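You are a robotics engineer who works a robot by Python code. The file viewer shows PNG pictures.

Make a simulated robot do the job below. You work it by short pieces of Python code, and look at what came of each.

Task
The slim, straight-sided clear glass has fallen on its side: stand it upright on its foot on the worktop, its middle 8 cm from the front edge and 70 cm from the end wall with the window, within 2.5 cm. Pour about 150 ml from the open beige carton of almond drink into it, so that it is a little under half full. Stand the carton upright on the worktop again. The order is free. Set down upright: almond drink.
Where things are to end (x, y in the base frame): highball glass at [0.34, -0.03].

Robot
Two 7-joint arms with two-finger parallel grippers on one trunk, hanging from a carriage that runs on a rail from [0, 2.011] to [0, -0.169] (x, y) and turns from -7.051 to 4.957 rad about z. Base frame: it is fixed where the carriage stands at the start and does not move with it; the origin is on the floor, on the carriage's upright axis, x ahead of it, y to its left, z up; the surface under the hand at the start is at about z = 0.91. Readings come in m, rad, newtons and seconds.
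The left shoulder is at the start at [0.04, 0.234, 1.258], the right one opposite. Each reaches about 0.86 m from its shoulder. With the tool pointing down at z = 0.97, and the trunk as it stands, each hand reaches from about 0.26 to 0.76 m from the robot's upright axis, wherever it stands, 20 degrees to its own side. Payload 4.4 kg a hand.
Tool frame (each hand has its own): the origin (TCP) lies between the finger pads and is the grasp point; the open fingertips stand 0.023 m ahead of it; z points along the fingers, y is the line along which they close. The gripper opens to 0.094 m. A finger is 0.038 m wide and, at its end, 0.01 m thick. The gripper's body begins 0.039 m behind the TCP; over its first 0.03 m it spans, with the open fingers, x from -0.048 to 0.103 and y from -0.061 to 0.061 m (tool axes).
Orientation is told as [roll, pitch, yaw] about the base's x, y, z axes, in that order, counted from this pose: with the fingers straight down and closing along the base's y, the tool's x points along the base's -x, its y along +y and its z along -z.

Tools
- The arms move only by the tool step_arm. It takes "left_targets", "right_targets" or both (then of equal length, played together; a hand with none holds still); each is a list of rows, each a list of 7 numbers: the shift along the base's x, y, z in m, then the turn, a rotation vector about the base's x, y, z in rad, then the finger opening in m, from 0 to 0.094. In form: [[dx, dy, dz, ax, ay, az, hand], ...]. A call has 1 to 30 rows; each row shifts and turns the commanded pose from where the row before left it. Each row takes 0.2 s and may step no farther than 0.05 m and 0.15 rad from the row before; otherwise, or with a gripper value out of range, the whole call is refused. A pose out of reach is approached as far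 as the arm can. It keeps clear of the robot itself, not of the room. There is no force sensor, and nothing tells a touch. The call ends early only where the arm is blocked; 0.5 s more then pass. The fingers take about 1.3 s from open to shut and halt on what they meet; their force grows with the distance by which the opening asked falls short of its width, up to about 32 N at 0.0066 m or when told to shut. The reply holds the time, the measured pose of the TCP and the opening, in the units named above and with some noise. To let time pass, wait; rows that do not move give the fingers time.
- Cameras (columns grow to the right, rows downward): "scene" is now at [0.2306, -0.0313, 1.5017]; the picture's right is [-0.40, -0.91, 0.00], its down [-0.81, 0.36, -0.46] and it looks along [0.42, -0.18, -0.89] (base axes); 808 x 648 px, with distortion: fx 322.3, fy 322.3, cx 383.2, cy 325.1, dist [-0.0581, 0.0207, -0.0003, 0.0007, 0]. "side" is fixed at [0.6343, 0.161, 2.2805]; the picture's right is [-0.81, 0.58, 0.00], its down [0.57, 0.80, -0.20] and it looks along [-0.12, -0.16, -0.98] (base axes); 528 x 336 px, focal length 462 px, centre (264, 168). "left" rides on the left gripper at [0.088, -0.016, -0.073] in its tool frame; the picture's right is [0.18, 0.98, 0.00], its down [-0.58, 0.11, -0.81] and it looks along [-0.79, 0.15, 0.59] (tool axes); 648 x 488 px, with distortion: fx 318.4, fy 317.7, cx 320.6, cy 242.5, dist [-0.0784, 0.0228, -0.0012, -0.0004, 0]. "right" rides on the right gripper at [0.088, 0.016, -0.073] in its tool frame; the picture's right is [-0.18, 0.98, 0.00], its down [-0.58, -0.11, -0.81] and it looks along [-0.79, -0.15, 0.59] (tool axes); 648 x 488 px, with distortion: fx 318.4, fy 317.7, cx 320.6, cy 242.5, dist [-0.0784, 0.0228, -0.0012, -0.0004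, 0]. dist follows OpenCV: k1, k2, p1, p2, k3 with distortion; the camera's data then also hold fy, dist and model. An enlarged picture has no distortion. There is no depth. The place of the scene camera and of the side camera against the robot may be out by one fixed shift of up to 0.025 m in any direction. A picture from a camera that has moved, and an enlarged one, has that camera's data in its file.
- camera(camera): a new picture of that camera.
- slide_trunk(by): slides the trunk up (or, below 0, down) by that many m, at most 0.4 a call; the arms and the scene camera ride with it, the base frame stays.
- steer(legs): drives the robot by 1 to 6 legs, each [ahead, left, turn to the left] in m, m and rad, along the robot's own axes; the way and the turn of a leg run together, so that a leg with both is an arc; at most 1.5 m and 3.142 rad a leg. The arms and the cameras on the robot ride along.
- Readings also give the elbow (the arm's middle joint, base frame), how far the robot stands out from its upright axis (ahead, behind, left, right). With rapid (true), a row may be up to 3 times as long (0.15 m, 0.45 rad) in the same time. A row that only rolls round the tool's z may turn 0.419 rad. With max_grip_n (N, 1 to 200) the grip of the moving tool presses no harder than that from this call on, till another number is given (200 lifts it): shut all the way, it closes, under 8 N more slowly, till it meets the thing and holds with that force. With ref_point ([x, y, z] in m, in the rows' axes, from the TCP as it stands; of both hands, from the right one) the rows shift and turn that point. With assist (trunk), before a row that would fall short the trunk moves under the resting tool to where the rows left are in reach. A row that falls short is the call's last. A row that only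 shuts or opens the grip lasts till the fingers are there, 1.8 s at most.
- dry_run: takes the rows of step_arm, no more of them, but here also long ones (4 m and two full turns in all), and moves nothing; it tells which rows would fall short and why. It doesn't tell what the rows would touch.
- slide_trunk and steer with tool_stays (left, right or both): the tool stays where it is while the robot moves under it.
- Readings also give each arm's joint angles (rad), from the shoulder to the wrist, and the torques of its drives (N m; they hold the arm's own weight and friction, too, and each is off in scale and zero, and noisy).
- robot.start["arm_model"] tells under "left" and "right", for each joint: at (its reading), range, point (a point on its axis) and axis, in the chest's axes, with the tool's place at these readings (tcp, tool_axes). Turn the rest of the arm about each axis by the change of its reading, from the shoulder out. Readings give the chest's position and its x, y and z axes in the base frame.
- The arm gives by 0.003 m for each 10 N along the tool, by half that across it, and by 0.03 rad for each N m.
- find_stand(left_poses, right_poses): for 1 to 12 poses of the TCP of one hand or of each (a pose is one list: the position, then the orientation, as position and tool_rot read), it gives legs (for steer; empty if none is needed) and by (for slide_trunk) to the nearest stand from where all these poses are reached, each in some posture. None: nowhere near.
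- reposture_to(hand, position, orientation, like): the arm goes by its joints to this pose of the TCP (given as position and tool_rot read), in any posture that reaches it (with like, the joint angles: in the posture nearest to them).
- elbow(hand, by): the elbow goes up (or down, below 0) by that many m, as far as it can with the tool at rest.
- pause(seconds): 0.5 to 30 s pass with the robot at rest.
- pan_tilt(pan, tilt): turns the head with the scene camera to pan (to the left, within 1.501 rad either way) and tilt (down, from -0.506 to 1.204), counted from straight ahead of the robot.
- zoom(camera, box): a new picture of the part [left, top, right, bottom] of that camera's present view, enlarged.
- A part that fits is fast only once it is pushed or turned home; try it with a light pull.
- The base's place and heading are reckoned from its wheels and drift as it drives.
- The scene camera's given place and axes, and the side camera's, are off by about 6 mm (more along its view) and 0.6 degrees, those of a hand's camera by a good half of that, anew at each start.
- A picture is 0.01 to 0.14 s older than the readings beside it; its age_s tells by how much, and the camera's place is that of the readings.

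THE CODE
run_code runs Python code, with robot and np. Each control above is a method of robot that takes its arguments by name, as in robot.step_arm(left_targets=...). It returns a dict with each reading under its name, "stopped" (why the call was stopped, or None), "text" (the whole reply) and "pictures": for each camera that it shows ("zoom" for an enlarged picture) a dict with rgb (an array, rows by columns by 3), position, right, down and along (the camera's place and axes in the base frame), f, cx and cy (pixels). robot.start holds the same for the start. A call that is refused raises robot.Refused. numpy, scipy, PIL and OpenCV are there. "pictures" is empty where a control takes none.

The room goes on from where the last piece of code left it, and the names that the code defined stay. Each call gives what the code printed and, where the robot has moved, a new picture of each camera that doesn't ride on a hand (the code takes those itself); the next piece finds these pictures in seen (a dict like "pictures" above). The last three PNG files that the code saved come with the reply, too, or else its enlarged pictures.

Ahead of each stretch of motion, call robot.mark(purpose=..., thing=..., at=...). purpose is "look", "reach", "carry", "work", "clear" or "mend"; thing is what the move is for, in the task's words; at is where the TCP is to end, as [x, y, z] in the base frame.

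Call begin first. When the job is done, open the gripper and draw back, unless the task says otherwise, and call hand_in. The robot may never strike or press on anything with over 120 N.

Request:
begin()

```text
The code runs in /workdir/runs/start0.
time_s: 0.0
left_position: [0.498, 0.1437, 1.3714]
left_tool_rot: [0.001, -0.001, 0.001]
left_gripper_width: 0.0939
left_joint angles: [1.93, 0.527, -1.297, 1.566, -1.23, 2.011, -1.983]
left_joint torques: [17.45, -2.69, 7.34, -1.09, -0.18, -0.05, 0.05]
left_elbow: [0.3571, 0.3991, 1.3842]
right_position: [0.5622, -0.264, 1.3094]
right_tool_rot: [0.0, 0.001, 0.001]
right_gripper_width: 0.0939
right_joint angles: [1.78, 0.703, -1.279, 1.457, -1.449, 2.011, -2.337]
right_joint torques: [21.83, -2.61, 8.54, -2.1, 0.14, 0.03, -0.09]
right_elbow: [0.3355, -0.4529, 1.3311]
trunk travel left (down, up): [-0.475, 0.295]
robot x, y, heading: [-0.0011, 0.001, -0.002]
stands out: [0.617, 0.094, 0.475, 0.533]
chest position: [0.0005, 0.0004, 1.2575]
chest axes: [[1.0, 0.0, 0.0], [0.0, 1.0, 0.0], [0.0, 0.0, 1.0]]
head pan, tilt: [-0.415, 1.098]
at 0 s; pictures: scene, side
```

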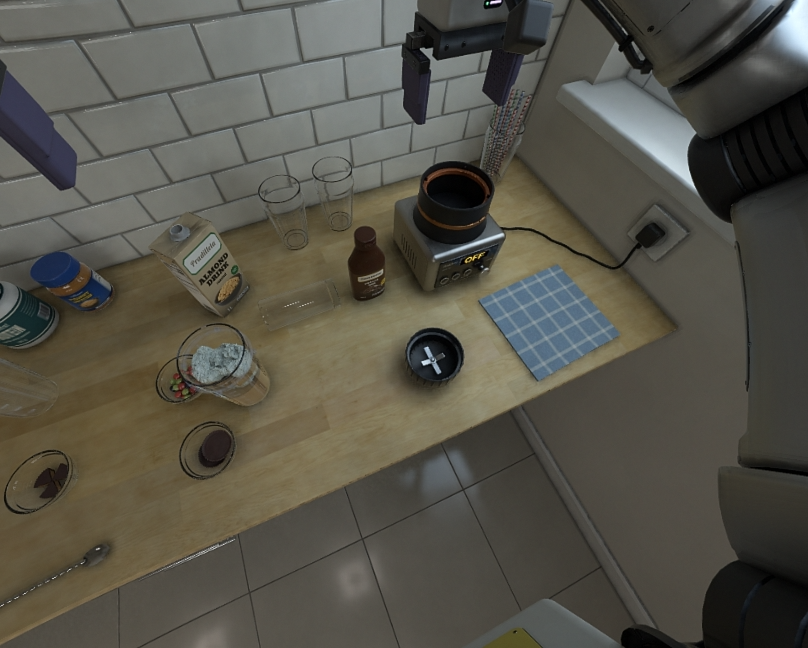

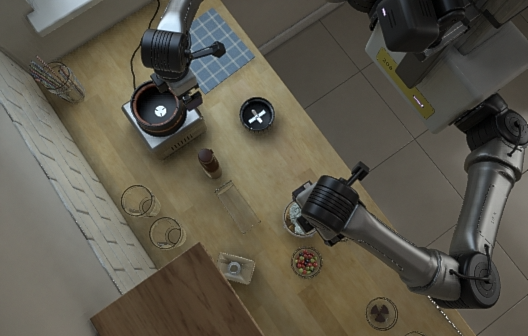

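```python
import numpy as np, cv2, json
from PIL import Image
s=robot.start
for k,v in s.items():
    if k not in('pictures',): print(k, v if k!='text' else '')
for k,p in s['pictures'].items():
    print(k,{a:b for a,b in p.items() if a!='rgb'})
z1=robot.zoom(camera='scene',box=[230,250,370,360])
z2=robot.zoom(camera='scene',box=[130,190,290,330])
z3=robot.zoom(camera='side',box=[180,160,320,300])
for z in (z1,z2,z3):
    p=z['pictures']['zoom']; print({a:b for a,b in p.items() if a!='rgb'},p['rgb'].shape)
```

```text
stopped None
text 
time_s 0.0
left_position [0.498, 0.1437, 1.3714]
left_tool_rot [0.001, -0.001, 0.001]
left_gripper_width 0.0939
left_joint angles [1.93, 0.527, -1.297, 1.566, -1.23, 2.011, -1.983]
left_joint torques [17.45, -2.69, 7.34, -1.09, -0.18, -0.05, 0.05]
left_elbow [0.3571, 0.3991, 1.3842]
right_position [0.5622, -0.264, 1.3094]
right_tool_rot [0.0, 0.001, 0.001]
right_gripper_width 0.0939
right_joint angles [1.78, 0.703, -1.279, 1.457, -1.449, 2.011, -2.337]
right_joint torques [21.83, -2.61, 8.54, -2.1, 0.14, 0.03, -0.09]
right_elbow [0.3355, -0.4529, 1.3311]
trunk travel left (down, up) [-0.475, 0.295]
robot x, y, heading [-0.0011, 0.001, -0.002]
stands out [0.617, 0.094, 0.475, 0.533]
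chest position [0.0005, 0.0004, 1.2575]
chest axes [[1.0, 0.0, 0.0], [0.0, 1.0, 0.0], [0.0, 0.0, 1.0]]
head pan, tilt [-0.415, 1.098]
arm_model {'left': {'at': [1.93016, 0.52796, -1.29643, 1.56556, -1.23081, 2.00992, -1.98339], 'range': [[-1.15192, 2.96706], [-0.40143, 2.56563], [-2.56563, 2.56563], [0.03491, 2.51327], [-2.86234, 2.86234], [-2.00713, 2.00713], [-3.00197, 3.00197]], 'point': [[0.04, 0.1614, 0.0], [0.04, 0.2344, 0.0], [0.1309, 0.2909, 0.0341], [0.3541, 0.397, 0.1271], [0.4171, 0.3266, 0.1808], [0.4974, 0.1431, 0.2751], [0.4974, 0.1431, 0.2201]], 'axis': [[0.0, -1.0, 0.0], [-0.3517, 0.0, 0.9361], [-0.8087, -0.5038, -0.3038], [0.4663, -0.2341, -0.8531], [-0.3629, 0.8289, -0.4258], [0.9161, 0.4009, -0.0002], [-0.0001, 0.0007, 1.0]], 'slides': [False, False, False, False, False, False, False], 'tcp': [0.4974, 0.143, 0.1131], 'tool_axes': [[-1.0, 0.0, -0.0001], [0.0, 1.0, -0.0007], [0.0001, -0.0007, -1.0]]}, 'right': {'at': [1.77936, 0.70372, -1.27863, 1.45648, -1.4488, 2.00992, -2.33717], 'range': [[-1.15192, 2.96706], [-0.40143, 2.56563], [-2.56563, 2.56563], [0.03491, 2.51327], [-2.86234, 2.86234], [-2.00713, 2.00713], [-3.00197, 3.00197]], 'point': [[0.04, -0.1614, 0.0], [0.04, -0.2343, 0.0], [0.1238, -0.307, 0.0178], [0.3365, -0.4538, 0.072], [0.4231, -0.4086, 0.1197], [0.5621, -0.2644, 0.2139], [0.5621, -0.2644, 0.1589]], 'axis': [[0.0, -1.0, 0.0], [0.2071, 0.0, -0.9783], [0.746, -0.647, 0.1579], [-0.3806, -0.2196, 0.8983], [0.628, 0.6517, 0.4254], [-0.72, 0.6939, 0.0], [0.0001, 0.0001, -1.0]], 'slides': [False, False, False, False, False, False, False], 'tcp': [0.5621, -0.2644, 0.0519], 'tool_axes': [[-1.0, 0.0005, -0.0001], [0.0005, 1.0, 0.0001], [0.0001, 0.0001, -1.0]]}}
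scene {'position': array([ 0.2306, -0.0313,  1.5017]), 'right': array([-0.404 , -0.9148,  0.    ]), 'down': array([-0.8146,  0.3597, -0.4551]), 'along': array([ 0.4163, -0.1838, -0.8904]), 'f': 322.3, 'cx': 383.2, 'cy': 325.1, 'fy': 322.3, 'dist': array([-0.0581,  0.0207, -0.0003,  0.0007,  0.    ]), 'model': 'radial', 'age_s': 0.017}
right {'position': array([ 0.4751, -0.2473,  1.3832]), 'right': array([ 1.844e-01,  9.828e-01, -2.000e-04]), 'down': array([ 0.5813, -0.1088,  0.8064]), 'along': array([ 0.7925, -0.1489, -0.5914]), 'f': 318.4, 'cx': 320.6, 'cy': 242.5, 'fy': 317.7, 'dist': array([-0.0784,  0.0228, -0.0012, -0.0004,  0.    ]), 'model': 'radial', 'age_s': 0.042}
left {'position': array([0.4105, 0.1274, 1.4428]), 'right': array([-1.842e-01,  9.829e-01, -5.000e-04]), 'down': array([0.5812, 0.1093, 0.8064]), 'along': array([ 0.7927,  0.1482, -0.5914]), 'f': 318.4, 'cx': 320.6, 'cy': 242.5, 'fy': 317.7, 'dist': array([-0.0784,  0.0228, -0.0012, -0.0004,  0.    ]), 'model': 'radial', 'age_s': 0.025}
side {'position': array([0.6343, 0.161 , 2.2805]), 'right': array([-0.8147,  0.5799,  0.    ]), 'down': array([ 0.5683,  0.7983, -0.1996]), 'along': array([-0.1158, -0.1626, -0.9799]), 'f': 461.6, 'cx': 264.0, 'cy': 168.0, 'age_s': 0.064}
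{'position': array([ 0.2306, -0.0313,  1.5017]), 'right': array([-0.404 , -0.9148,  0.    ]), 'down': array([-0.8146,  0.3597, -0.4551]), 'along': array([ 0.4163, -0.1838, -0.8904]), 'f': 1827.5, 'cx': 882.6, 'cy': 439.7, 'age_s': 0.017} (648, 808, 3)
{'position': array([ 0.2306, -0.0313,  1.5017]), 'right': array([-0.404 , -0.9148,  0.    ]), 'down': array([-0.8146,  0.3597, -0.4551]), 'along': array([ 0.4163, -0.1838, -0.8904]), 'f': 1439.2, 'cx': 1199.6, 'cy': 624.8, 'age_s': 0.017} (648, 808, 3)
{'position': array([0.6343, 0.161 , 2.2805]), 'right': array([-0.8147,  0.5799,  0.    ]), 'down': array([ 0.5683,  0.7983, -0.1996]), 'along': array([-0.1158, -0.1626, -0.9799]), 'f': 1107.8, 'cx': 297.6, 'cy': 19.2, 'age_s': 0.064} (336, 528, 3)
at 0 s; pictures: 002_zoom.png, 003_zoom.png, 004_zoom.png
```

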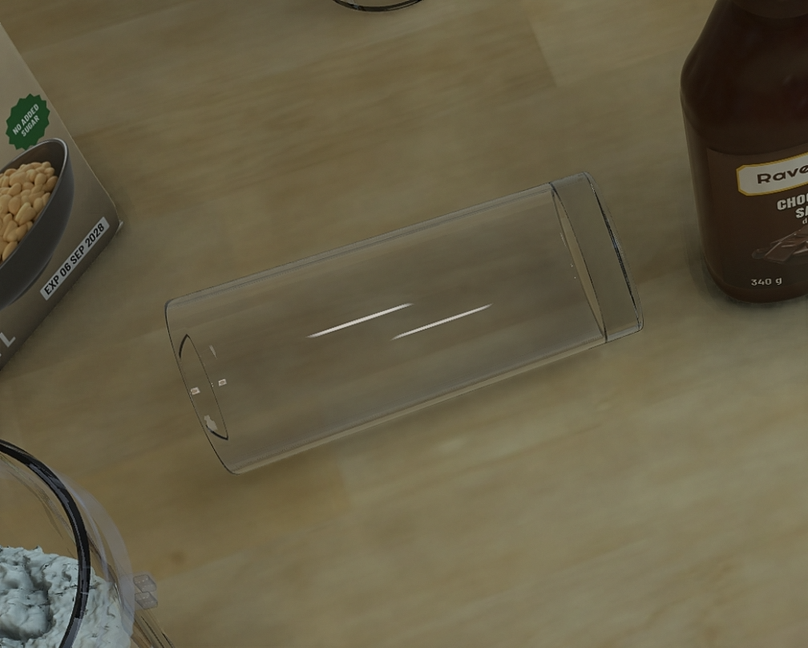

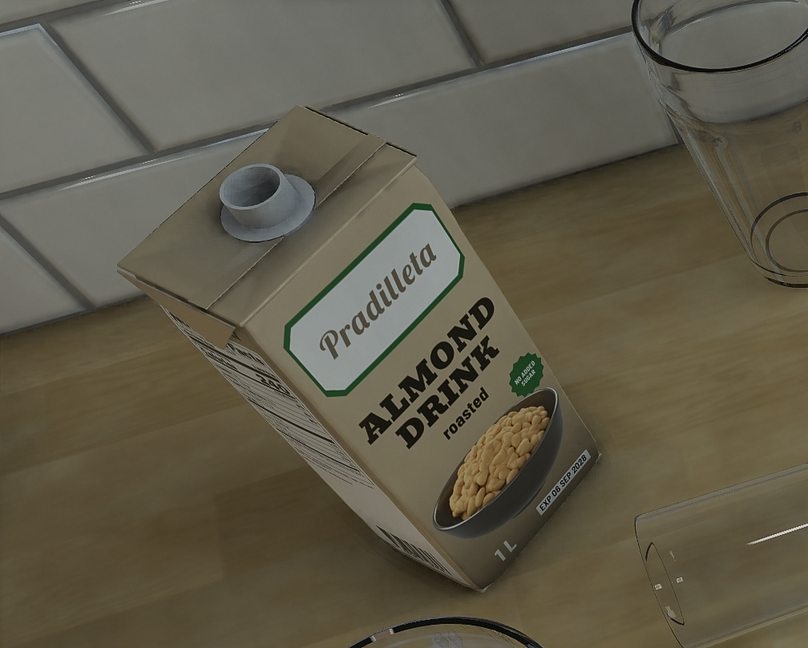

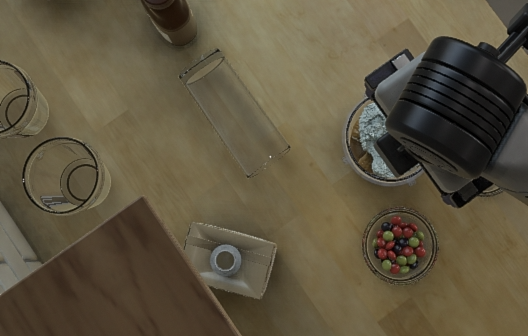

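```python
from scipy.spatial.transform import Rotation as Rot
def save(p,name,scale=1):
    im=Image.fromarray(np.asarray(p['rgb']).astype('uint8'))
    if scale!=1: im=im.resize((int(im.width*scale),int(im.height*scale)),Image.LANCZOS)
    im.save(name)
def ray(p,u,v):
    f=p['f']; fy=p.get('fy',f)
    if 'dist' in p and p['dist'] is not None:
        K=np.array([[f,0,p['cx']],[0,fy,p['cy']],[0,0,1.]])
        xy=cv2.undistortPoints(np.array([[[u,v]]],float),K,np.array(p['dist'],float))[0,0]
    else: xy=[(u-p['cx'])/f,(v-p['cy'])/fy]
    d=xy[0]*np.array(p['right'])+xy[1]*np.array(p['down'])+np.array(p['along'])
    return np.array(p['position']),d/np.linalg.norm(d)
def onz(p,u,v,z):
    o,d=ray(p,u,v); return o+d*(z-o[2])/d[2]
def proj(p,X):
    X=np.atleast_2d(X)-np.array(p['position'])
    c=np.stack([X@np.array(p['right']),X@np.array(p['down']),X@np.array(p['along'])],1)
    f=p['f']; fy=p.get('fy',f)
    K=np.array([[f,0,p['cx']],[0,fy,p['cy']],[0,0,1.]])
    dist=np.array(p['dist'],float) if p.get('dist') is not None else np.zeros(5)
    return cv2.projectPoints(c,np.zeros(3),np.zeros(3),K,dist)[0][:,0]
def tri(rs):
    A=np.zeros((3,3));b=np.zeros(3)
    for o,d in rs:
        M=np.eye(3)-np.outer(d,d);A+=M;b+=M@o
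    X=np.linalg.solve(A,b)
    return X,[np.linalg.norm(np.cross(X-o,d)) for o,d in rs]
Z1=z1['pictures']['zoom'];Z2=z2['pictures']['zoom'];Z3=z3['pictures']['zoom']
L0=robot.camera(camera='left')['pictures']['left'];R0=robot.camera(camera='right')['pictures']['right']
save(L0,'l0.png',1.5);save(R0,'r0.png',1.5)
S0=s['pictures']['scene'];D0=s['pictures']['side']
save(D0,'d0.png',2.5)
print('front edge',onz(S0,678,329,.91),onz(S0,240,535,.91),onz(S0,0,645,.91))
print('back',onz(S0,515,155,.91),onz(S0,130,258,.91))
print('glass',[onz(Z1,*uv,.94) for uv in [(167,303),(236,472),(587,172),(643,330)]])
print('glass side',[onz(Z3,*uv,.94) for uv in [(248,177),(290,147),(179,77),(218,49)]])
```

```text
front edge [ 0.24614745 -0.72115487  0.91      ] [0.25745737 0.20491333 0.91      ] [0.26653707 0.53365365 0.91      ]
back [ 0.86075909 -0.72840068  0.91      ] [0.91679546 0.32820162 0.91      ]
glass [array([0.64738895, 0.0654511 , 0.94      ]), array([0.57123248, 0.06012124, 0.94      ]), array([ 0.64040025, -0.09166164,  0.94      ]), array([ 0.56782632, -0.08691423,  0.94      ])]
glass side [array([0.63646445, 0.06149176, 0.94      ]), array([0.57462192, 0.06144627, 0.94      ]), array([ 0.63575151, -0.08675388,  0.94      ]), array([ 0.57719387, -0.08769861,  0.94      ])]
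at 0 s; pictures: l0.png, r0.png, d0.png
```

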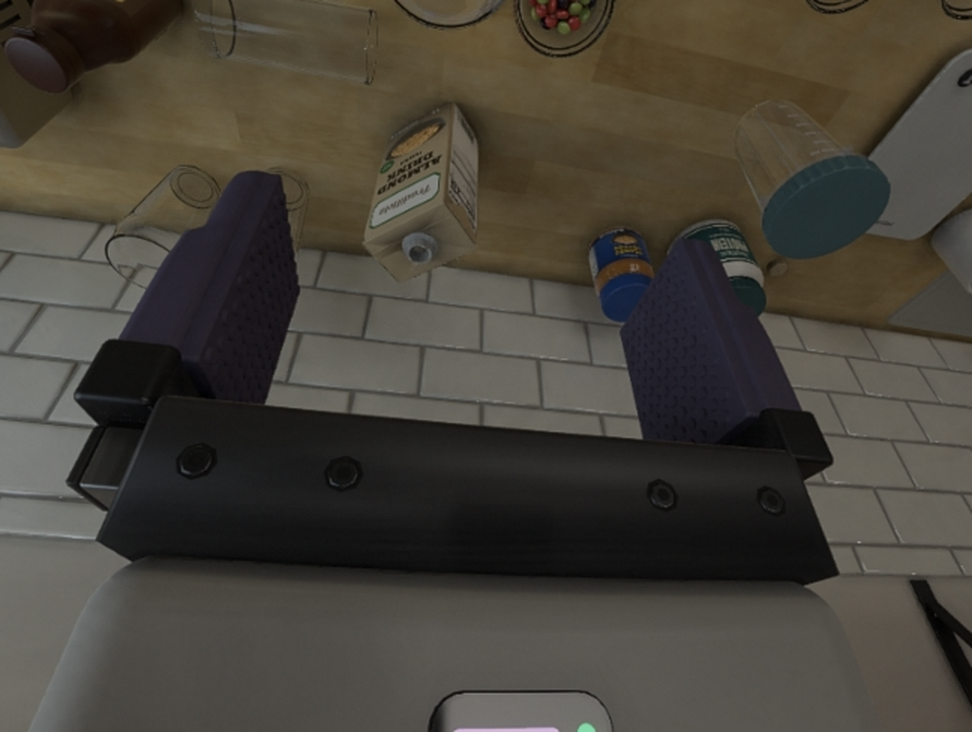

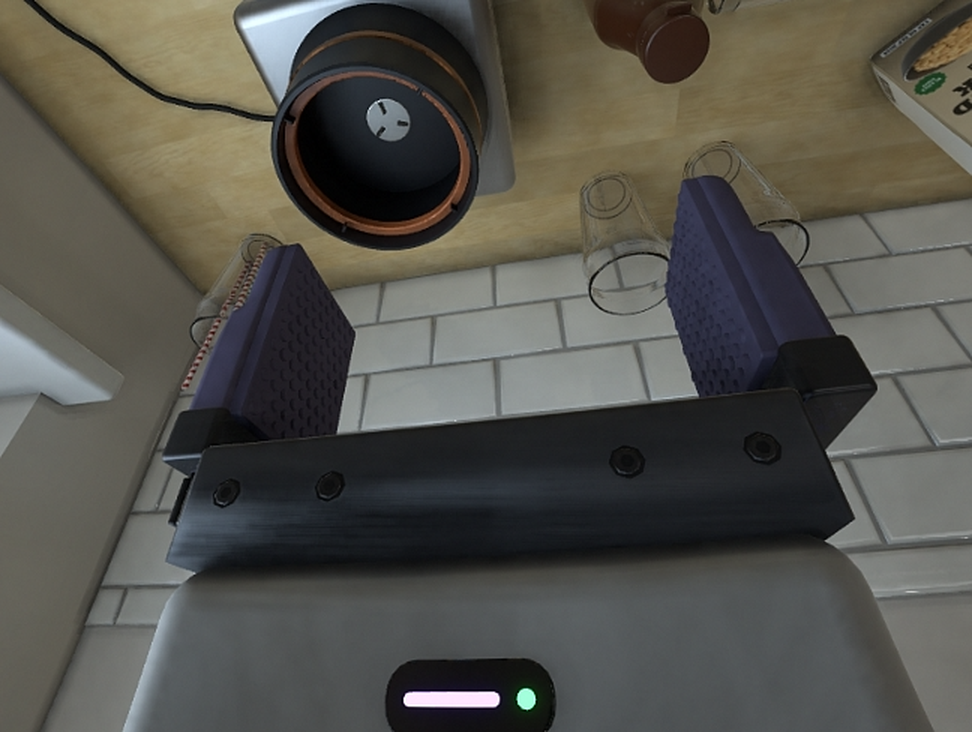

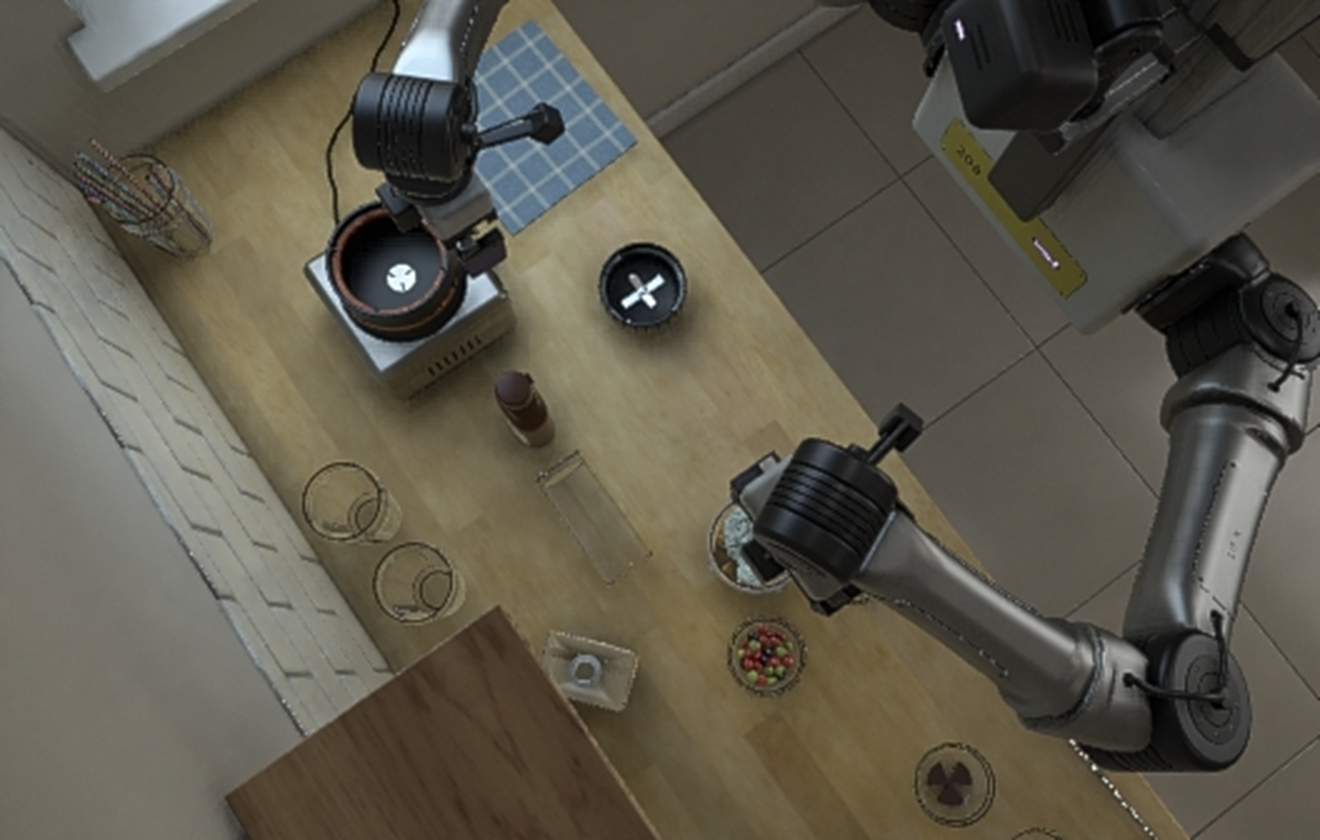

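```python
def zoom(cam,box):
    return robot.zoom(camera=cam,box=box)['pictures']['zoom']
ZL1=zoom('left',[110,0,270,90]); ZL2=zoom('left',[210,55,370,195]); ZD=zoom('side',[200,235,275,295])
```

```text
at 0 s; pictures: 007_zoom.png, 008_zoom.png, 009_zoom.png
```

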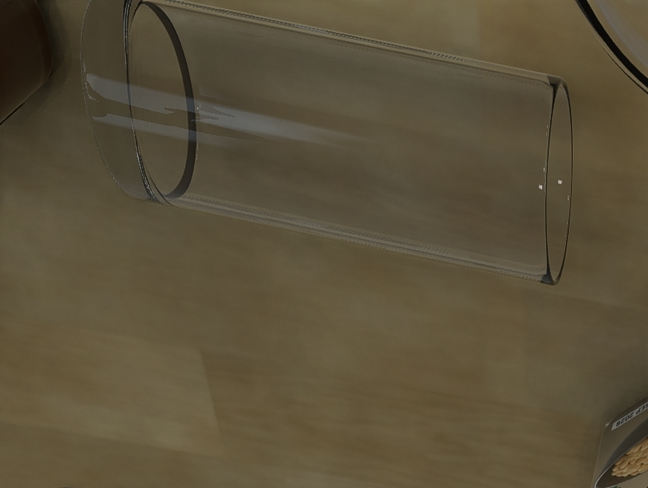

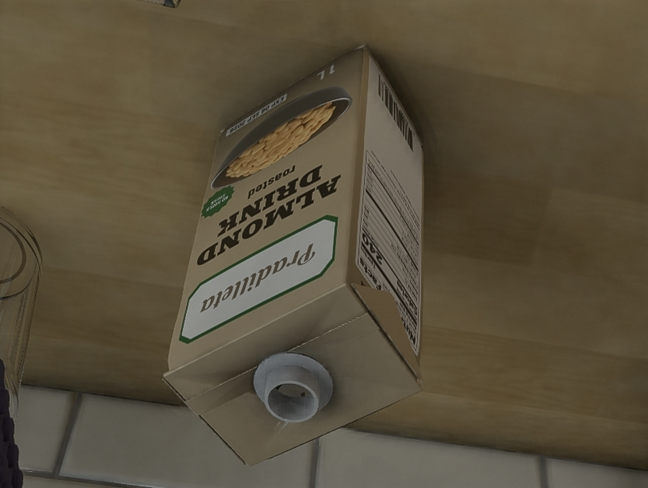

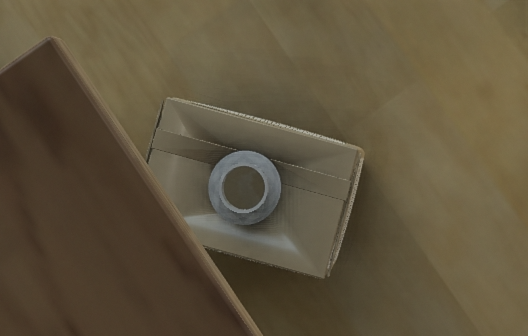

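```python
np.set_printoptions(precision=4,suppress=True)
pts={'tFL':[(Z2,238,328),(ZL2,349,284),(ZD,361,150)],
'tFR':[(Z2,416,158),(ZL2,164,376),(ZD,167,98)],
'tBR':[(Z2,300,105),(ZL2,248,464)],
'tBL':[(Z2,118,266),(ZL2,421,389),(ZD,328,278)],
'bFL':[(Z2,484,592),(ZL2,364,44)],
'bFR':[(Z2,601,455),(ZL2,220,131)],
'spout':[(Z2,250,186),(ZL2,292,402),(ZD,244,188)]}
for k,v in pts.items():
    X,e=tri([ray(*a) for a in v]); print(k,X,np.array(e))
    if len(v)==3:
        for i,j in((0,1),(0,2),(1,2)):
            X,e=tri([ray(*v[i]),ray(*v[j])]); print('    ',i,j,X,np.array(e))
for z in (.91,):
    print([onz(ZL2,*uv,z) for uv in [(364,44),(220,131),(423,148)]])
    print([onz(Z2,*uv,z) for uv in [(484,592),(601,455)]])
ZS3=zoom('scene',[140,300,290,420]); ZS4=zoom('scene',[330,190,490,400]);ZS5=zoom('scene',[240,140,380,260])
```

```text
tFL [0.6519 0.1442 1.1048] [0.003  0.0043 0.0031]
     0 1 [0.6407 0.1399 1.1173] [0.0018 0.0018]
     0 2 [0.6533 0.1455 1.1068] [0.0019 0.0019]
     1 2 [0.6529 0.1445 1.0971] [0.0027 0.0027]
tFR [0.7097 0.0753 1.1027] [0.0031 0.0037 0.0029]
     0 1 [0.7014 0.0736 1.1106] [0.0025 0.0025]
     0 2 [0.7108 0.0762 1.1049] [0.0021 0.0021]
     1 2 [0.7104 0.0753 1.097 ] [0.0024 0.0024]
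tBR [0.7428 0.1081 1.112 ] [0.0033 0.0033]
tBL [0.6963 0.1798 1.1047] [0.004  0.0051 0.0042]
     0 1 [0.6804 0.1726 1.1206] [0.0024 0.0024]
     0 2 [0.6974 0.1813 1.1077] [0.0029 0.0029]
     1 2 [0.6974 0.1808 1.0966] [0.0034 0.0034]
bFL [0.6424 0.1395 0.931 ] [0.0005 0.0005]
bFR [0.6987 0.0751 0.9256] [0.0004 0.0004]
spout [0.7033 0.1278 1.1155] [0.0037 0.0045 0.0032]
     0 1 [0.691  0.1241 1.1272] [0.0028 0.0028]
     0 2 [0.7045 0.1289 1.1185] [0.0022 0.0022]
     1 2 [0.7044 0.1281 1.1082] [0.0026 0.0026]
[array([0.6515, 0.1403, 0.91  ]), array([0.7071, 0.0738, 0.91  ]), array([0.6967, 0.1772, 0.91  ])]
[array([0.6581, 0.1454, 0.91  ]), array([0.7118, 0.0778, 0.91  ])]
at 0 s; pictures: 010_zoom.png, 011_zoom.png, 012_zoom.png
```

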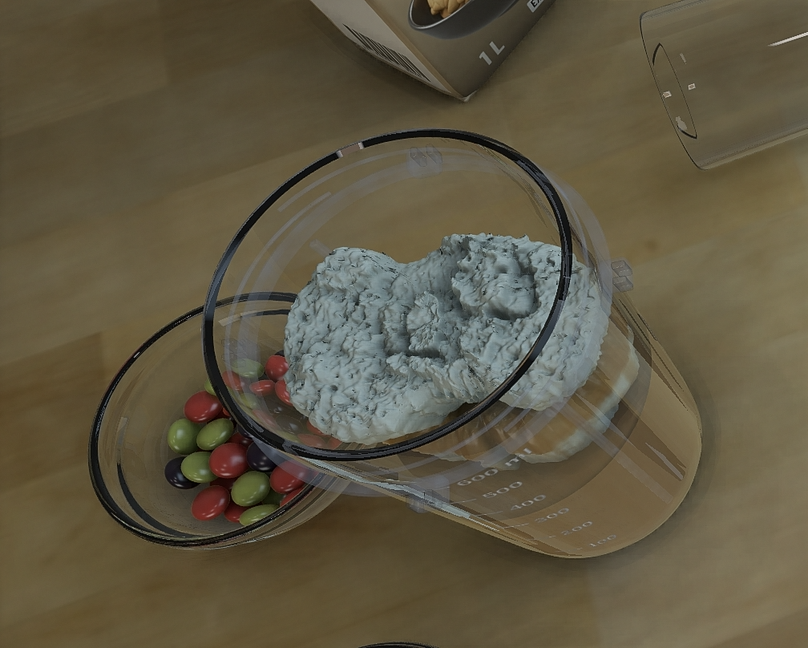

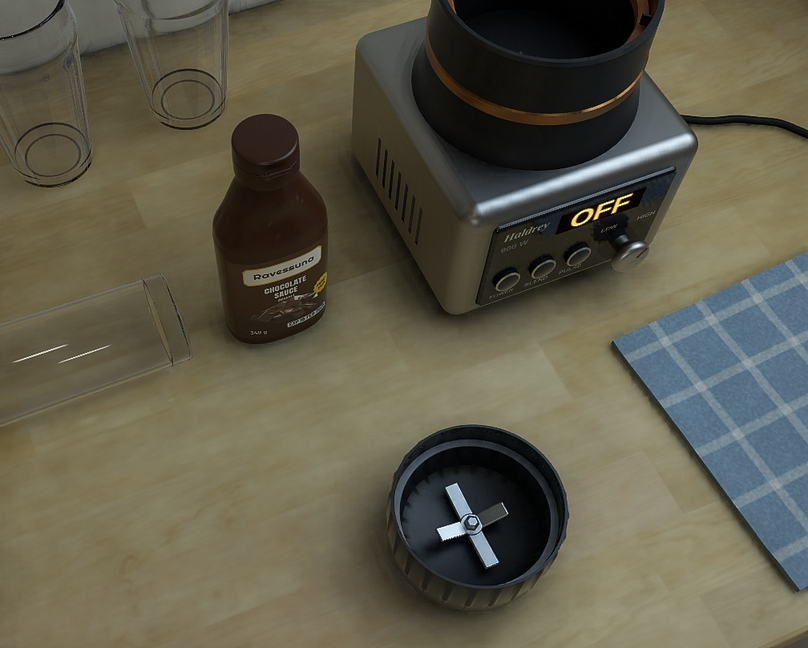

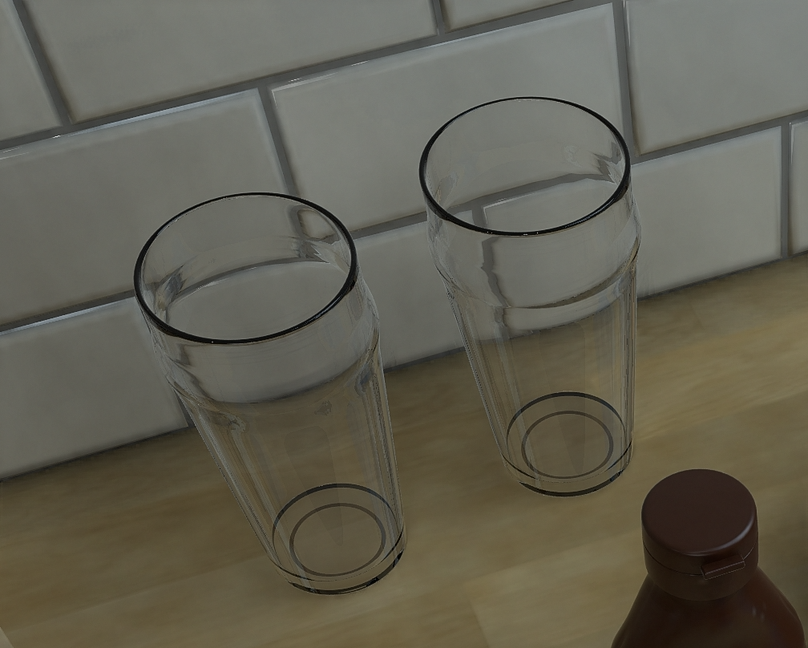

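```python
ZR1=zoom('right',[380,0,648,200]); ZR2=zoom('right',[170,0,400,170]); ZD2=zoom('side',[110,60,290,190])
```

```text
at 0 s; pictures: 013_zoom.png, 014_zoom.png, 015_zoom.png
```

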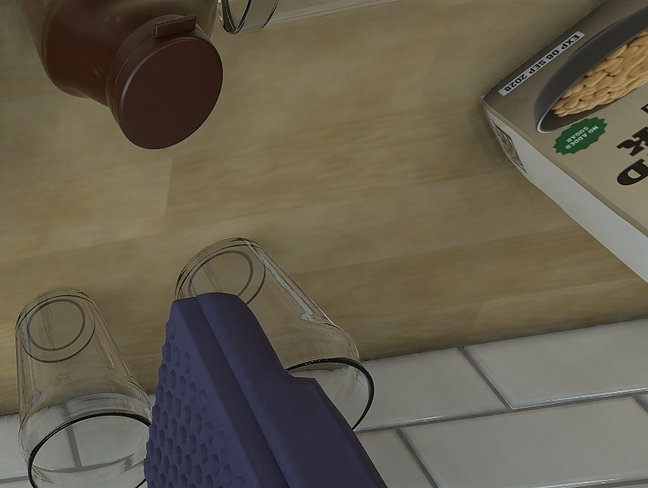

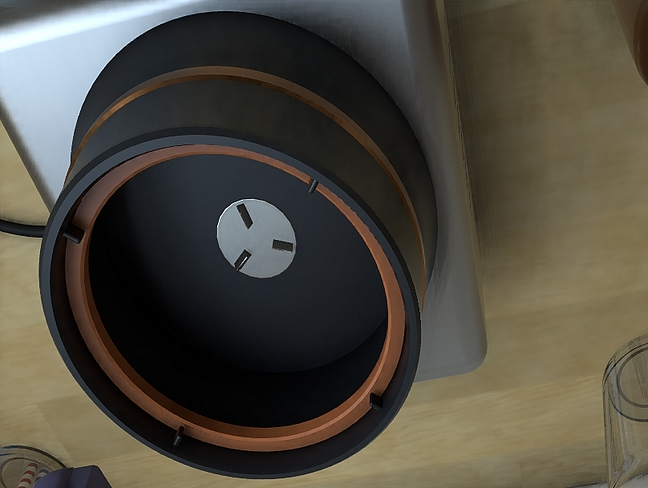

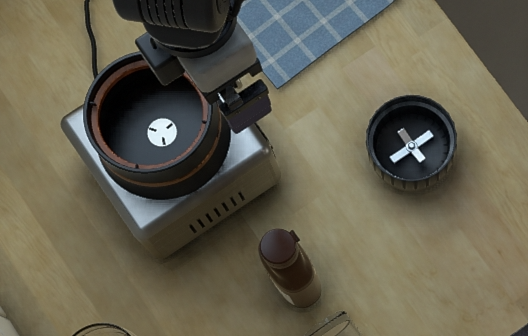

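```python
ZL3=zoom('left',[250,0,430,80]); ZD3=zoom('side',[260,180,380,290]); ZS6=zoom('scene',[380,0,560,140])
```

```text
at 0 s; pictures: 016_zoom.png, 017_zoom.png, 018_zoom.png
```

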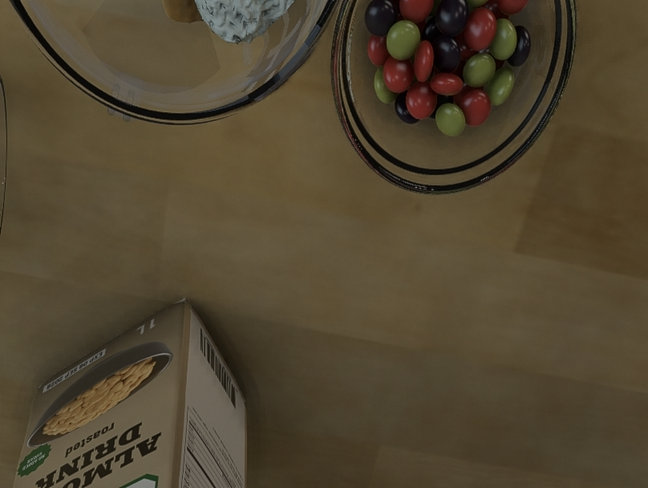

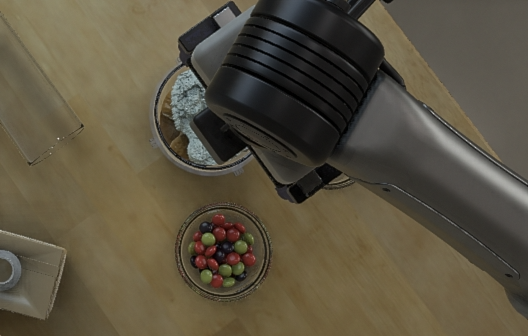

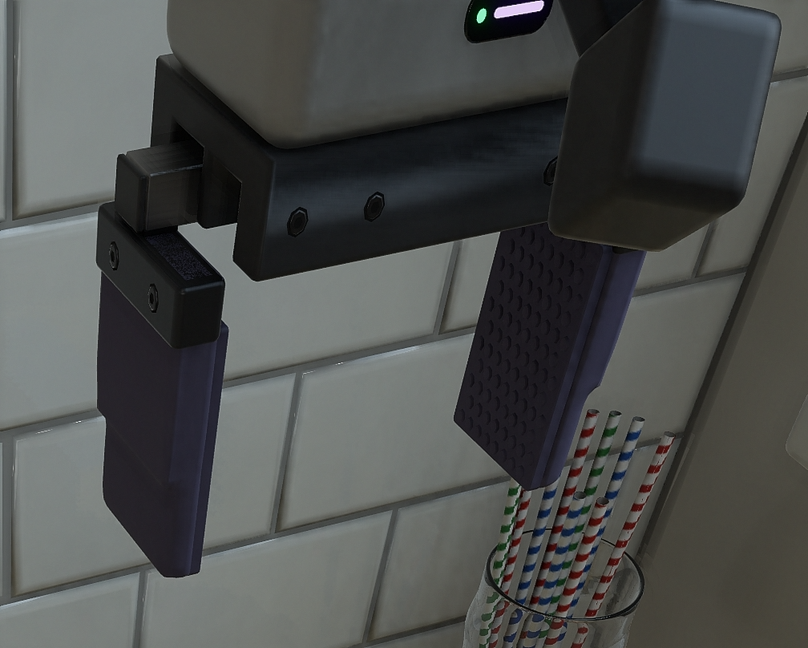

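```python
from scipy.optimize import least_squares
for p in (Z1,Z2,ZS3,ZS4,ZS5,ZS6,S0): p['cam']='S'
for p in (Z3,ZD,ZD2,ZD3,D0): p['cam']='D'
for p in (ZL1,ZL2,ZL3,L0): p['cam']='L'
for p in (ZR1,ZR2,R0): p['cam']='R'
obs={k:list(v) for k,v in pts.items()}
obs['bFR'].append((ZR1,483,97))
obs['badge']=[(Z2,526,374),(ZL2,218,201),(ZR1,581,135)]
obs['cap']=[(ZS5,699,512),(ZR1,171,93),(ZD2,277,246),(L0,35/1.5,64/1.5)]
obs['coup']=[(ZR2,257,238),(ZD2,163,132)]
obs['nut']=[(ZS4,471,522),(ZD2,411,145)]
obs['towel']=[(ZS4,612,343),(ZD2,277,88)]
obs['pint1']=[(ZS5,525,166),(R0,629/1.5,282/1.5),(D0,343/2.5,502/2.5)]
obs['pint2']=[(ZS5,246,268),(Z3,62,176)]
obs['candy1']=[(ZL3,450,120),(ZD3,229,282)]
obs['candy2']=[(ZL3,403,39),(ZD3,208,240)]
obs['fing1']=[(ZS6,455,421)];obs['fing2']=[(ZS6,527,490)]
known={'fing1':[.5622+.019,-.311,1.2864],'fing2':[.5622-.019,-.311,1.2864]}
names=list(obs); cams=['S','D','L','R']
def corr(p,c):
    q=dict(p); R=Rot.from_rotvec(c[3:]).as_matrix()
    q['position']=np.array(p['position'])+c[:3]
    for a in('right','down','along'): q[a]=R@np.array(p[a])
    return q
X0=np.array([known[k] if k in known else tri([ray(*a) for a in obs[k]])[0] for k in names])
def res(x):
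    C=x[:24].reshape(4,6); zt=x[24]; sh=x[25:28]; X=x[28:].reshape(-1,3); r=[]
    for i,k in enumerate(names):
        for p,u,v in obs[k]:
            q=corr(p,C[cams.index(p['cam'])]); sig=max(2.0,p['f']/322*0.5) if p['f']>500 else 1.2
            r+=list((proj(q,X[i])[0]-[u,v])/sig)
        if k in known: r+=list((X[i]-known[k])/.002)
        if k in('bFL','bFR'): r.append((X[i,2]-zt-.001)/.001)
        if k=='towel': r.append((X[i,2]-zt-.003)/.002)
    for j in (0,1): r+=list((C[j,:3]-sh)/.006)+list(C[j,3:]/.009)
    for j in (2,3): r+=list(C[j,:3]/.003)+list(C[j,3:]/.007)
    r+=list(sh/.012); r.append((zt-.91)/.004)
    return np.array(r)
sol=least_squares(res,np.r_[np.zeros(24),.91,np.zeros(3),X0.ravel()],loss='soft_l1')
C=sol.x[:24].reshape(4,6); print(C,'zt',sol.x[24],sol.x[25:28],sol.cost)
XX=dict(zip(names,sol.x[28:].reshape(-1,3)))
for k in names: print(k,XX[k],[np.round(proj(corr(p,C[cams.index(p['cam'])]),XX[k])[0]-[u,v],1).tolist() for p,u,v in obs[k]])
def cc(p): return corr(p,C[cams.index(p['cam'])])
zt=sol.x[24]
print('front edge',onz(cc(S0),678,329,zt),onz(cc(S0),240,535,zt),onz(cc(S0),0,645,zt),onz(cc(D0),640/2.5,125/2.5,zt))
print('back',onz(cc(S0),515,155,zt),onz(cc(S0),130,258,zt))
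print('glass side',[onz(cc(Z3),*uv,zt+.03) for uv in [(248,177),(290,147),(179,77),(218,49)]])
```

```text
[[ 0.0046 -0.0013 -0.0075 -0.0071  0.0015  0.015 ]
 [ 0.0007 -0.0007 -0.0112 -0.0017  0.0003 -0.0058]
 [ 0.0012  0.0006  0.0012  0.0047  0.001   0.0027]
 [-0.0013 -0.0004  0.0005  0.0017 -0.0038 -0.002 ]] zt 0.9076982609884818 [ 0.0023 -0.0009 -0.0084] 14.69150189769591
tFL [0.6527 0.1447 1.0999] [[0.1, -0.2], [0.0, -0.1], [0.5, 0.3]]
tFR [0.7097 0.0762 1.0994] [[0.1, -0.2], [-0.2, -0.2], [0.9, 1.4]]
tBR [0.7536 0.1122 1.0991] [[-0.1, 0.7], [-0.4, 0.6]]
tBL [0.6966 0.1802 1.1002] [[-0.0, 0.2], [0.2, 0.2], [-1.0, -1.0]]
bFL [0.6532 0.144  0.9086] [[-0.5, 0.1], [-0.5, -0.0]]
bFR [0.7085 0.0778 0.9087] [[-0.2, -1.7], [0.5, -0.8], [-0.2, -0.3]]
spout [0.7032 0.1285 1.1119] [[0.3, 0.3], [-0.2, 0.5], [1.5, 0.5]]
badge [0.7003 0.0846 0.9846] [[-0.2, 0.8], [-0.4, -0.4], [0.2, 1.1]]
cap [ 0.5988 -0.1565  1.0834] [[-0.1, -1.4], [-0.5, -1.0], [0.6, -0.2], [0.4, 0.3]]
coup [ 0.6268 -0.3432  1.0444] [[0.1, -0.0], [-0.2, -0.2]]
nut [ 0.3985 -0.2065  0.9285] [[0.1, -0.0], [0.1, 0.2]]
towel [ 0.4843 -0.3633  0.9106] [[0.3, -0.2], [0.3, 0.5]]
pint1 [ 0.8143 -0.167   1.056 ] [[0.6, 0.7], [0.5, 0.7], [-0.2, -0.0]]
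pint2 [ 0.7995 -0.0514  1.0565] [[-0.2, 0.1], [-0.3, -0.4]]
candy1 [0.5639 0.2432 0.9068] [[1.0, -0.1], [-22.4, -1.4]]
candy2 [0.5403 0.2145 0.9119] [[-0.4, 0.0], [0.9, 0.5]]
fing1 [ 0.5807 -0.3114  1.286 ] [[-0.2, -0.1]]
fing2 [ 0.5437 -0.3107  1.2867] [[0.1, 0.1]]
front edge [ 0.2601 -0.726   0.9077] [0.2573 0.197  0.9077] [0.2613 0.5198 0.9077] [ 0.2691 -0.3926  0.9077]
back [ 0.8734 -0.7229  0.9077] [0.9049 0.3274 0.9077]
glass side [array([0.6362, 0.0591, 0.9377]), array([0.5747, 0.0594, 0.9377]), array([ 0.6346, -0.0882,  0.9377]), array([ 0.5764, -0.0888,  0.9377])]
at 0 s; pictures: none, as the robot has not moved
```

```python
del obs['candy1']; names=list(obs)
X0=np.array([XX[k] for k in names])
sol=least_squares(res,np.r_[C.ravel(),zt,np.zeros(3),X0.ravel()],loss='soft_l1')
C=sol.x[:24].reshape(4,6); zt=sol.x[24]; print(C,zt,sol.cost)
XX=dict(zip(names,sol.x[28:].reshape(-1,3)))
for k in names[:8]: print(k,XX[k])
def fitcircle(ob,x0,zfix=None):
    def r(x):
        z=x[2] if zfix is None else zfix
        return [np.linalg.norm(onz(p,u,v,z)[:2]-x[:2])-x[3] for p,u,v in ob]
    s_=least_squares(r,x0); return s_.x,np.abs(s_.fun).max()
cup=[(cc(ZS3),*uv) for uv in [(430,132),(567,240),(520,372),(345,455),(207,330),(262,210)]]+[(cc(ZL3),*uv) for uv in [(20,10),(100,97),(185,117),(270,87),(325,15)]]+[(cc(ZD3),*uv) for uv in [(156,110),(175,160),(215,169),(180,66)]]
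print('cup rim',fitcircle(cup,[.45,.15,1.08,.05]))
bowl=[(cc(ZS3),*uv) for uv in [(93,450),(130,360),(230,298),(170,541)]]+[(cc(ZD3),*uv) for uv in [(177,252),(224,204),(271,252),(224,300)]]+[(cc(ZL3),*uv) for uv in [(430,190),(574,30),(336,80)]]
print('bowl rim',fitcircle(bowl,[.52,.23,.95,.05]))
print('cookie bowl',onz(cc(S0),207,449,.95))
# glass: tangent rays to cylinder
side=[(cc(Z1),*uv) for uv in [(175,297),(360,238),(575,174),(245,472),(440,402),(635,333)]]+[(cc(ZL1),*uv) for uv in [(300,22),(550,75),(160,203),(350,243),(545,284)]]+[(cc(Z3),*uv) for uv in [(248,177),(290,147),(179,77),(218,49)]]
def rg(x):
    c=np.array([x[0],0,x[1]]); a=np.array([np.sin(x[2]),np.cos(x[2]),0]); out=[]
    for p,u,v in side:
        o,d=ray(p,u,v); n=np.cross(a,d); n/=np.linalg.norm(n); out.append(abs((o-c)@n)-x[3])
    out.append((x[1]-x[3]-zt)*0.5)
    return out
g=least_squares(rg,[.606,.94,0,.03]); print('glass',g.x,g.fun)
zc=g.x[1]
print('ends',[onz(cc(Z1),*uv,zc) for uv in [(167,303),(236,472),(587,172),(643,330)]],[onz(cc(ZL1),*uv,zc) for uv in [(560,78),(553,284)]])
for z in (1.45,1.5,1.55,1.6,1.65,1.7): print('shelf',z,onz(cc(D0),498/2.5,605/2.5,z),onz(cc(D0),228/2.5,797/2.5,z))
for uv in [(915,580),(500,553)]:
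    o,d=ray(cc(L0),uv[0]/1.5,uv[1]/1.5); print(o+d*(.89-o[0])/d[0])
```

```text
[[ 0.0046 -0.0015 -0.0078 -0.0077  0.0014  0.0153]
 [ 0.0012 -0.003  -0.0098  0.0001  0.0013 -0.0048]
 [ 0.0012  0.0008  0.0006  0.003   0.0009  0.0027]
 [-0.0014 -0.0004  0.0006  0.0014 -0.0037 -0.0016]] 0.908354327351537 4.698074058561922
tFL [0.6521 0.1443 1.1001]
tFR [0.7092 0.0759 1.0996]
tBR [0.7529 0.1118 1.0993]
tBL [0.696  0.1798 1.1003]
bFL [0.6526 0.1433 0.9093]
bFR [0.7079 0.0772 0.9093]
spout [0.7027 0.1281 1.112 ]
badge [0.6998 0.0842 0.985 ]
cup rim (array([0.486 , 0.1232, 1.0724, 0.047 ]), np.float64(0.0031776092629196215))
bowl rim (array([0.5357, 0.2295, 0.9452, 0.0435]), np.float64(0.0016549648995147215))
cookie bowl [0.3938 0.2038 0.95  ]
glass [0.6048 0.9389 0.0038 0.0309] [ 0.0014  0.0008 -0.0014  0.001   0.0004 -0.     -0.0001  0.0009 -0.0002
  0.0004  0.0011 -0.0006  0.0001 -0.0014 -0.0023 -0.0002]
ends [array([0.6438, 0.0646, 0.9389]), array([0.5689, 0.0582, 0.9389]), array([ 0.6402, -0.0905,  0.9389]), array([ 0.5684, -0.0869,  0.9389])] [array([0.5718, 0.0608, 0.9389]), array([0.6395, 0.0582, 0.9389])]
shelf 1.45 [0.7066 0.0636 1.45  ] [0.9281 0.0634 1.45  ]
shelf 1.5 [0.7023 0.0694 1.5   ] [0.9103 0.0691 1.5   ]
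shelf 1.55 [0.698  0.0751 1.55  ] [0.8925 0.0749 1.55  ]
shelf 1.6 [0.6936 0.0809 1.6   ] [0.8746 0.0807 1.6   ]
shelf 1.65 [0.6893 0.0866 1.65  ] [0.8568 0.0864 1.65  ]
shelf 1.7 [0.685  0.0924 1.7   ] [0.839  0.0922 1.7   ]
[0.89   0.7484 1.3376]
[0.89   0.2389 1.318 ]
at 0 s; pictures: none, as the robot has not moved
```

```python
from scipy.spatial.transform import RotationSpline, Slerp
from scipy.interpolate import CubicSpline, PchipInterpolator
RB=np.diag([-1.,1,-1])
def Rof(rpy): return Rot.from_euler('xyz',rpy).as_matrix()@RB
def rpyof(R): return Rot.from_matrix(R@RB).as_euler('xyz')
def Rx(a): return Rot.from_rotvec([np.radians(a),0,0]).as_matrix()
def Ry(a): return Rot.from_rotvec([0,np.radians(a),0]).as_matrix()
def Rz(a): return Rot.from_rotvec([0,0,np.radians(a)]).as_matrix()
def Rh(yaw,pitch=0,roll=0):
    # tool z heading yaw (deg), pitched down by pitch, camera up, rolled about the level heading by roll
    H=np.array([[0,0,1.],[0,-1,0],[1,0,0]])
    return Rz(yaw)@Rx(roll)@Ry(pitch)@H
cmd={h:(np.array(s[h+'_position']),Rof(s[h+'_tool_rot'])) for h in('left','right')}
def torows(start,poses,grips):
    p,R=start; rows=[]
    if np.isscalar(grips): grips=[grips]*len(poses)
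    for (q,Q),g_ in zip(poses,grips):
        rows.append([*map(float,np.array(q)-p),*map(float,Rot.from_matrix(Q@R.T).as_rotvec()),float(g_)]); p,R=np.array(q),Q
    return rows
AM=s['arm_model']
def fk(h,q,chest=np.array([0,0,1.2575])):
    m=AM[h]; R=np.eye(3); t=np.zeros(3); P=[]
    for i in range(7):
        a=np.array(m['axis'][i]);a/=np.linalg.norm(a); p=np.array(m['point'][i])
        P.append(R@p+t+chest)
        Ri=Rot.from_rotvec(a*(q[i]-m['at'][i])).as_matrix()
        t=R@(p-Ri@p)+t; R=R@Ri
    return R@np.array(m['tcp'])+t+chest, R@np.array(m['tool_axes']).T, np.array(P)
print(Rh(90,90), Rh(90,0))
wpR=[([.605,-.008,1.15],Rh(90,90)),([.605,-.008,.945],Rh(90,90)),([.6,-.008,1.04],Rh(90,85)),([.46,-.03,1.08],Rh(80,40)),([.34,-.03,1.04],Rh(70,0)),([.34,-.03,.99],Rh(70,0)),([.315,-.10,1.0],Rh(70,0)),([.32,-.16,1.09],Rh(80,0))]
r=robot.dry_run(right_targets=torows(cmd['right'],wpR,.094)); print(r['text'])
cz=np.array([np.cos(np.radians(-50.3)),np.sin(np.radians(-50.3)),0]); cC=np.array([.7025,.128,1.0])
wpL=[(cC-.18*cz+[0,0,.15],Rh(-50.3,30)),(cC-.10*cz,Rh(-50.3)),(cC-.015*cz,Rh(-50.3)),(cC-.015*cz+[0,0,.1],Rh(-50.3)),([.58,.26,1.12],Rh(-30)),([.40,.26,1.12],Rh(-10)),([.33,.12,1.1],Rh(0,0,20)),([.325,.085,1.07],Rh(0,0,60)),([.325,.085,1.09],Rh(0,0,80)),([.325,.085,1.12],Rh(0,0,100))]
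r=robot.dry_run(left_targets=torows(cmd['left'],wpL,.094)); print(r['text']); print(r.keys())
```

```text
[[ 0.  1.  0.]
 [ 1. -0.  0.]
 [ 0.  0. -1.]] [[ 0.  1.  0.]
 [ 0. -0.  1.]
 [ 1.  0.  0.]]
every row is in reach
left hand would fall short: row 6, 7, 8, 9, 10 (row 6: joint 4 at its end (1 is at the shoulder); short by 0.033 m and 0.07 rad; the last pose is in reach with the trunk moved by 0.1 m; with assist the robot looks for a place from which the rows are in reach)
dict_keys(['stopped', 'text', 'left hand would fall short', 'pictures'])
at 0 s; pictures: scene, side
```

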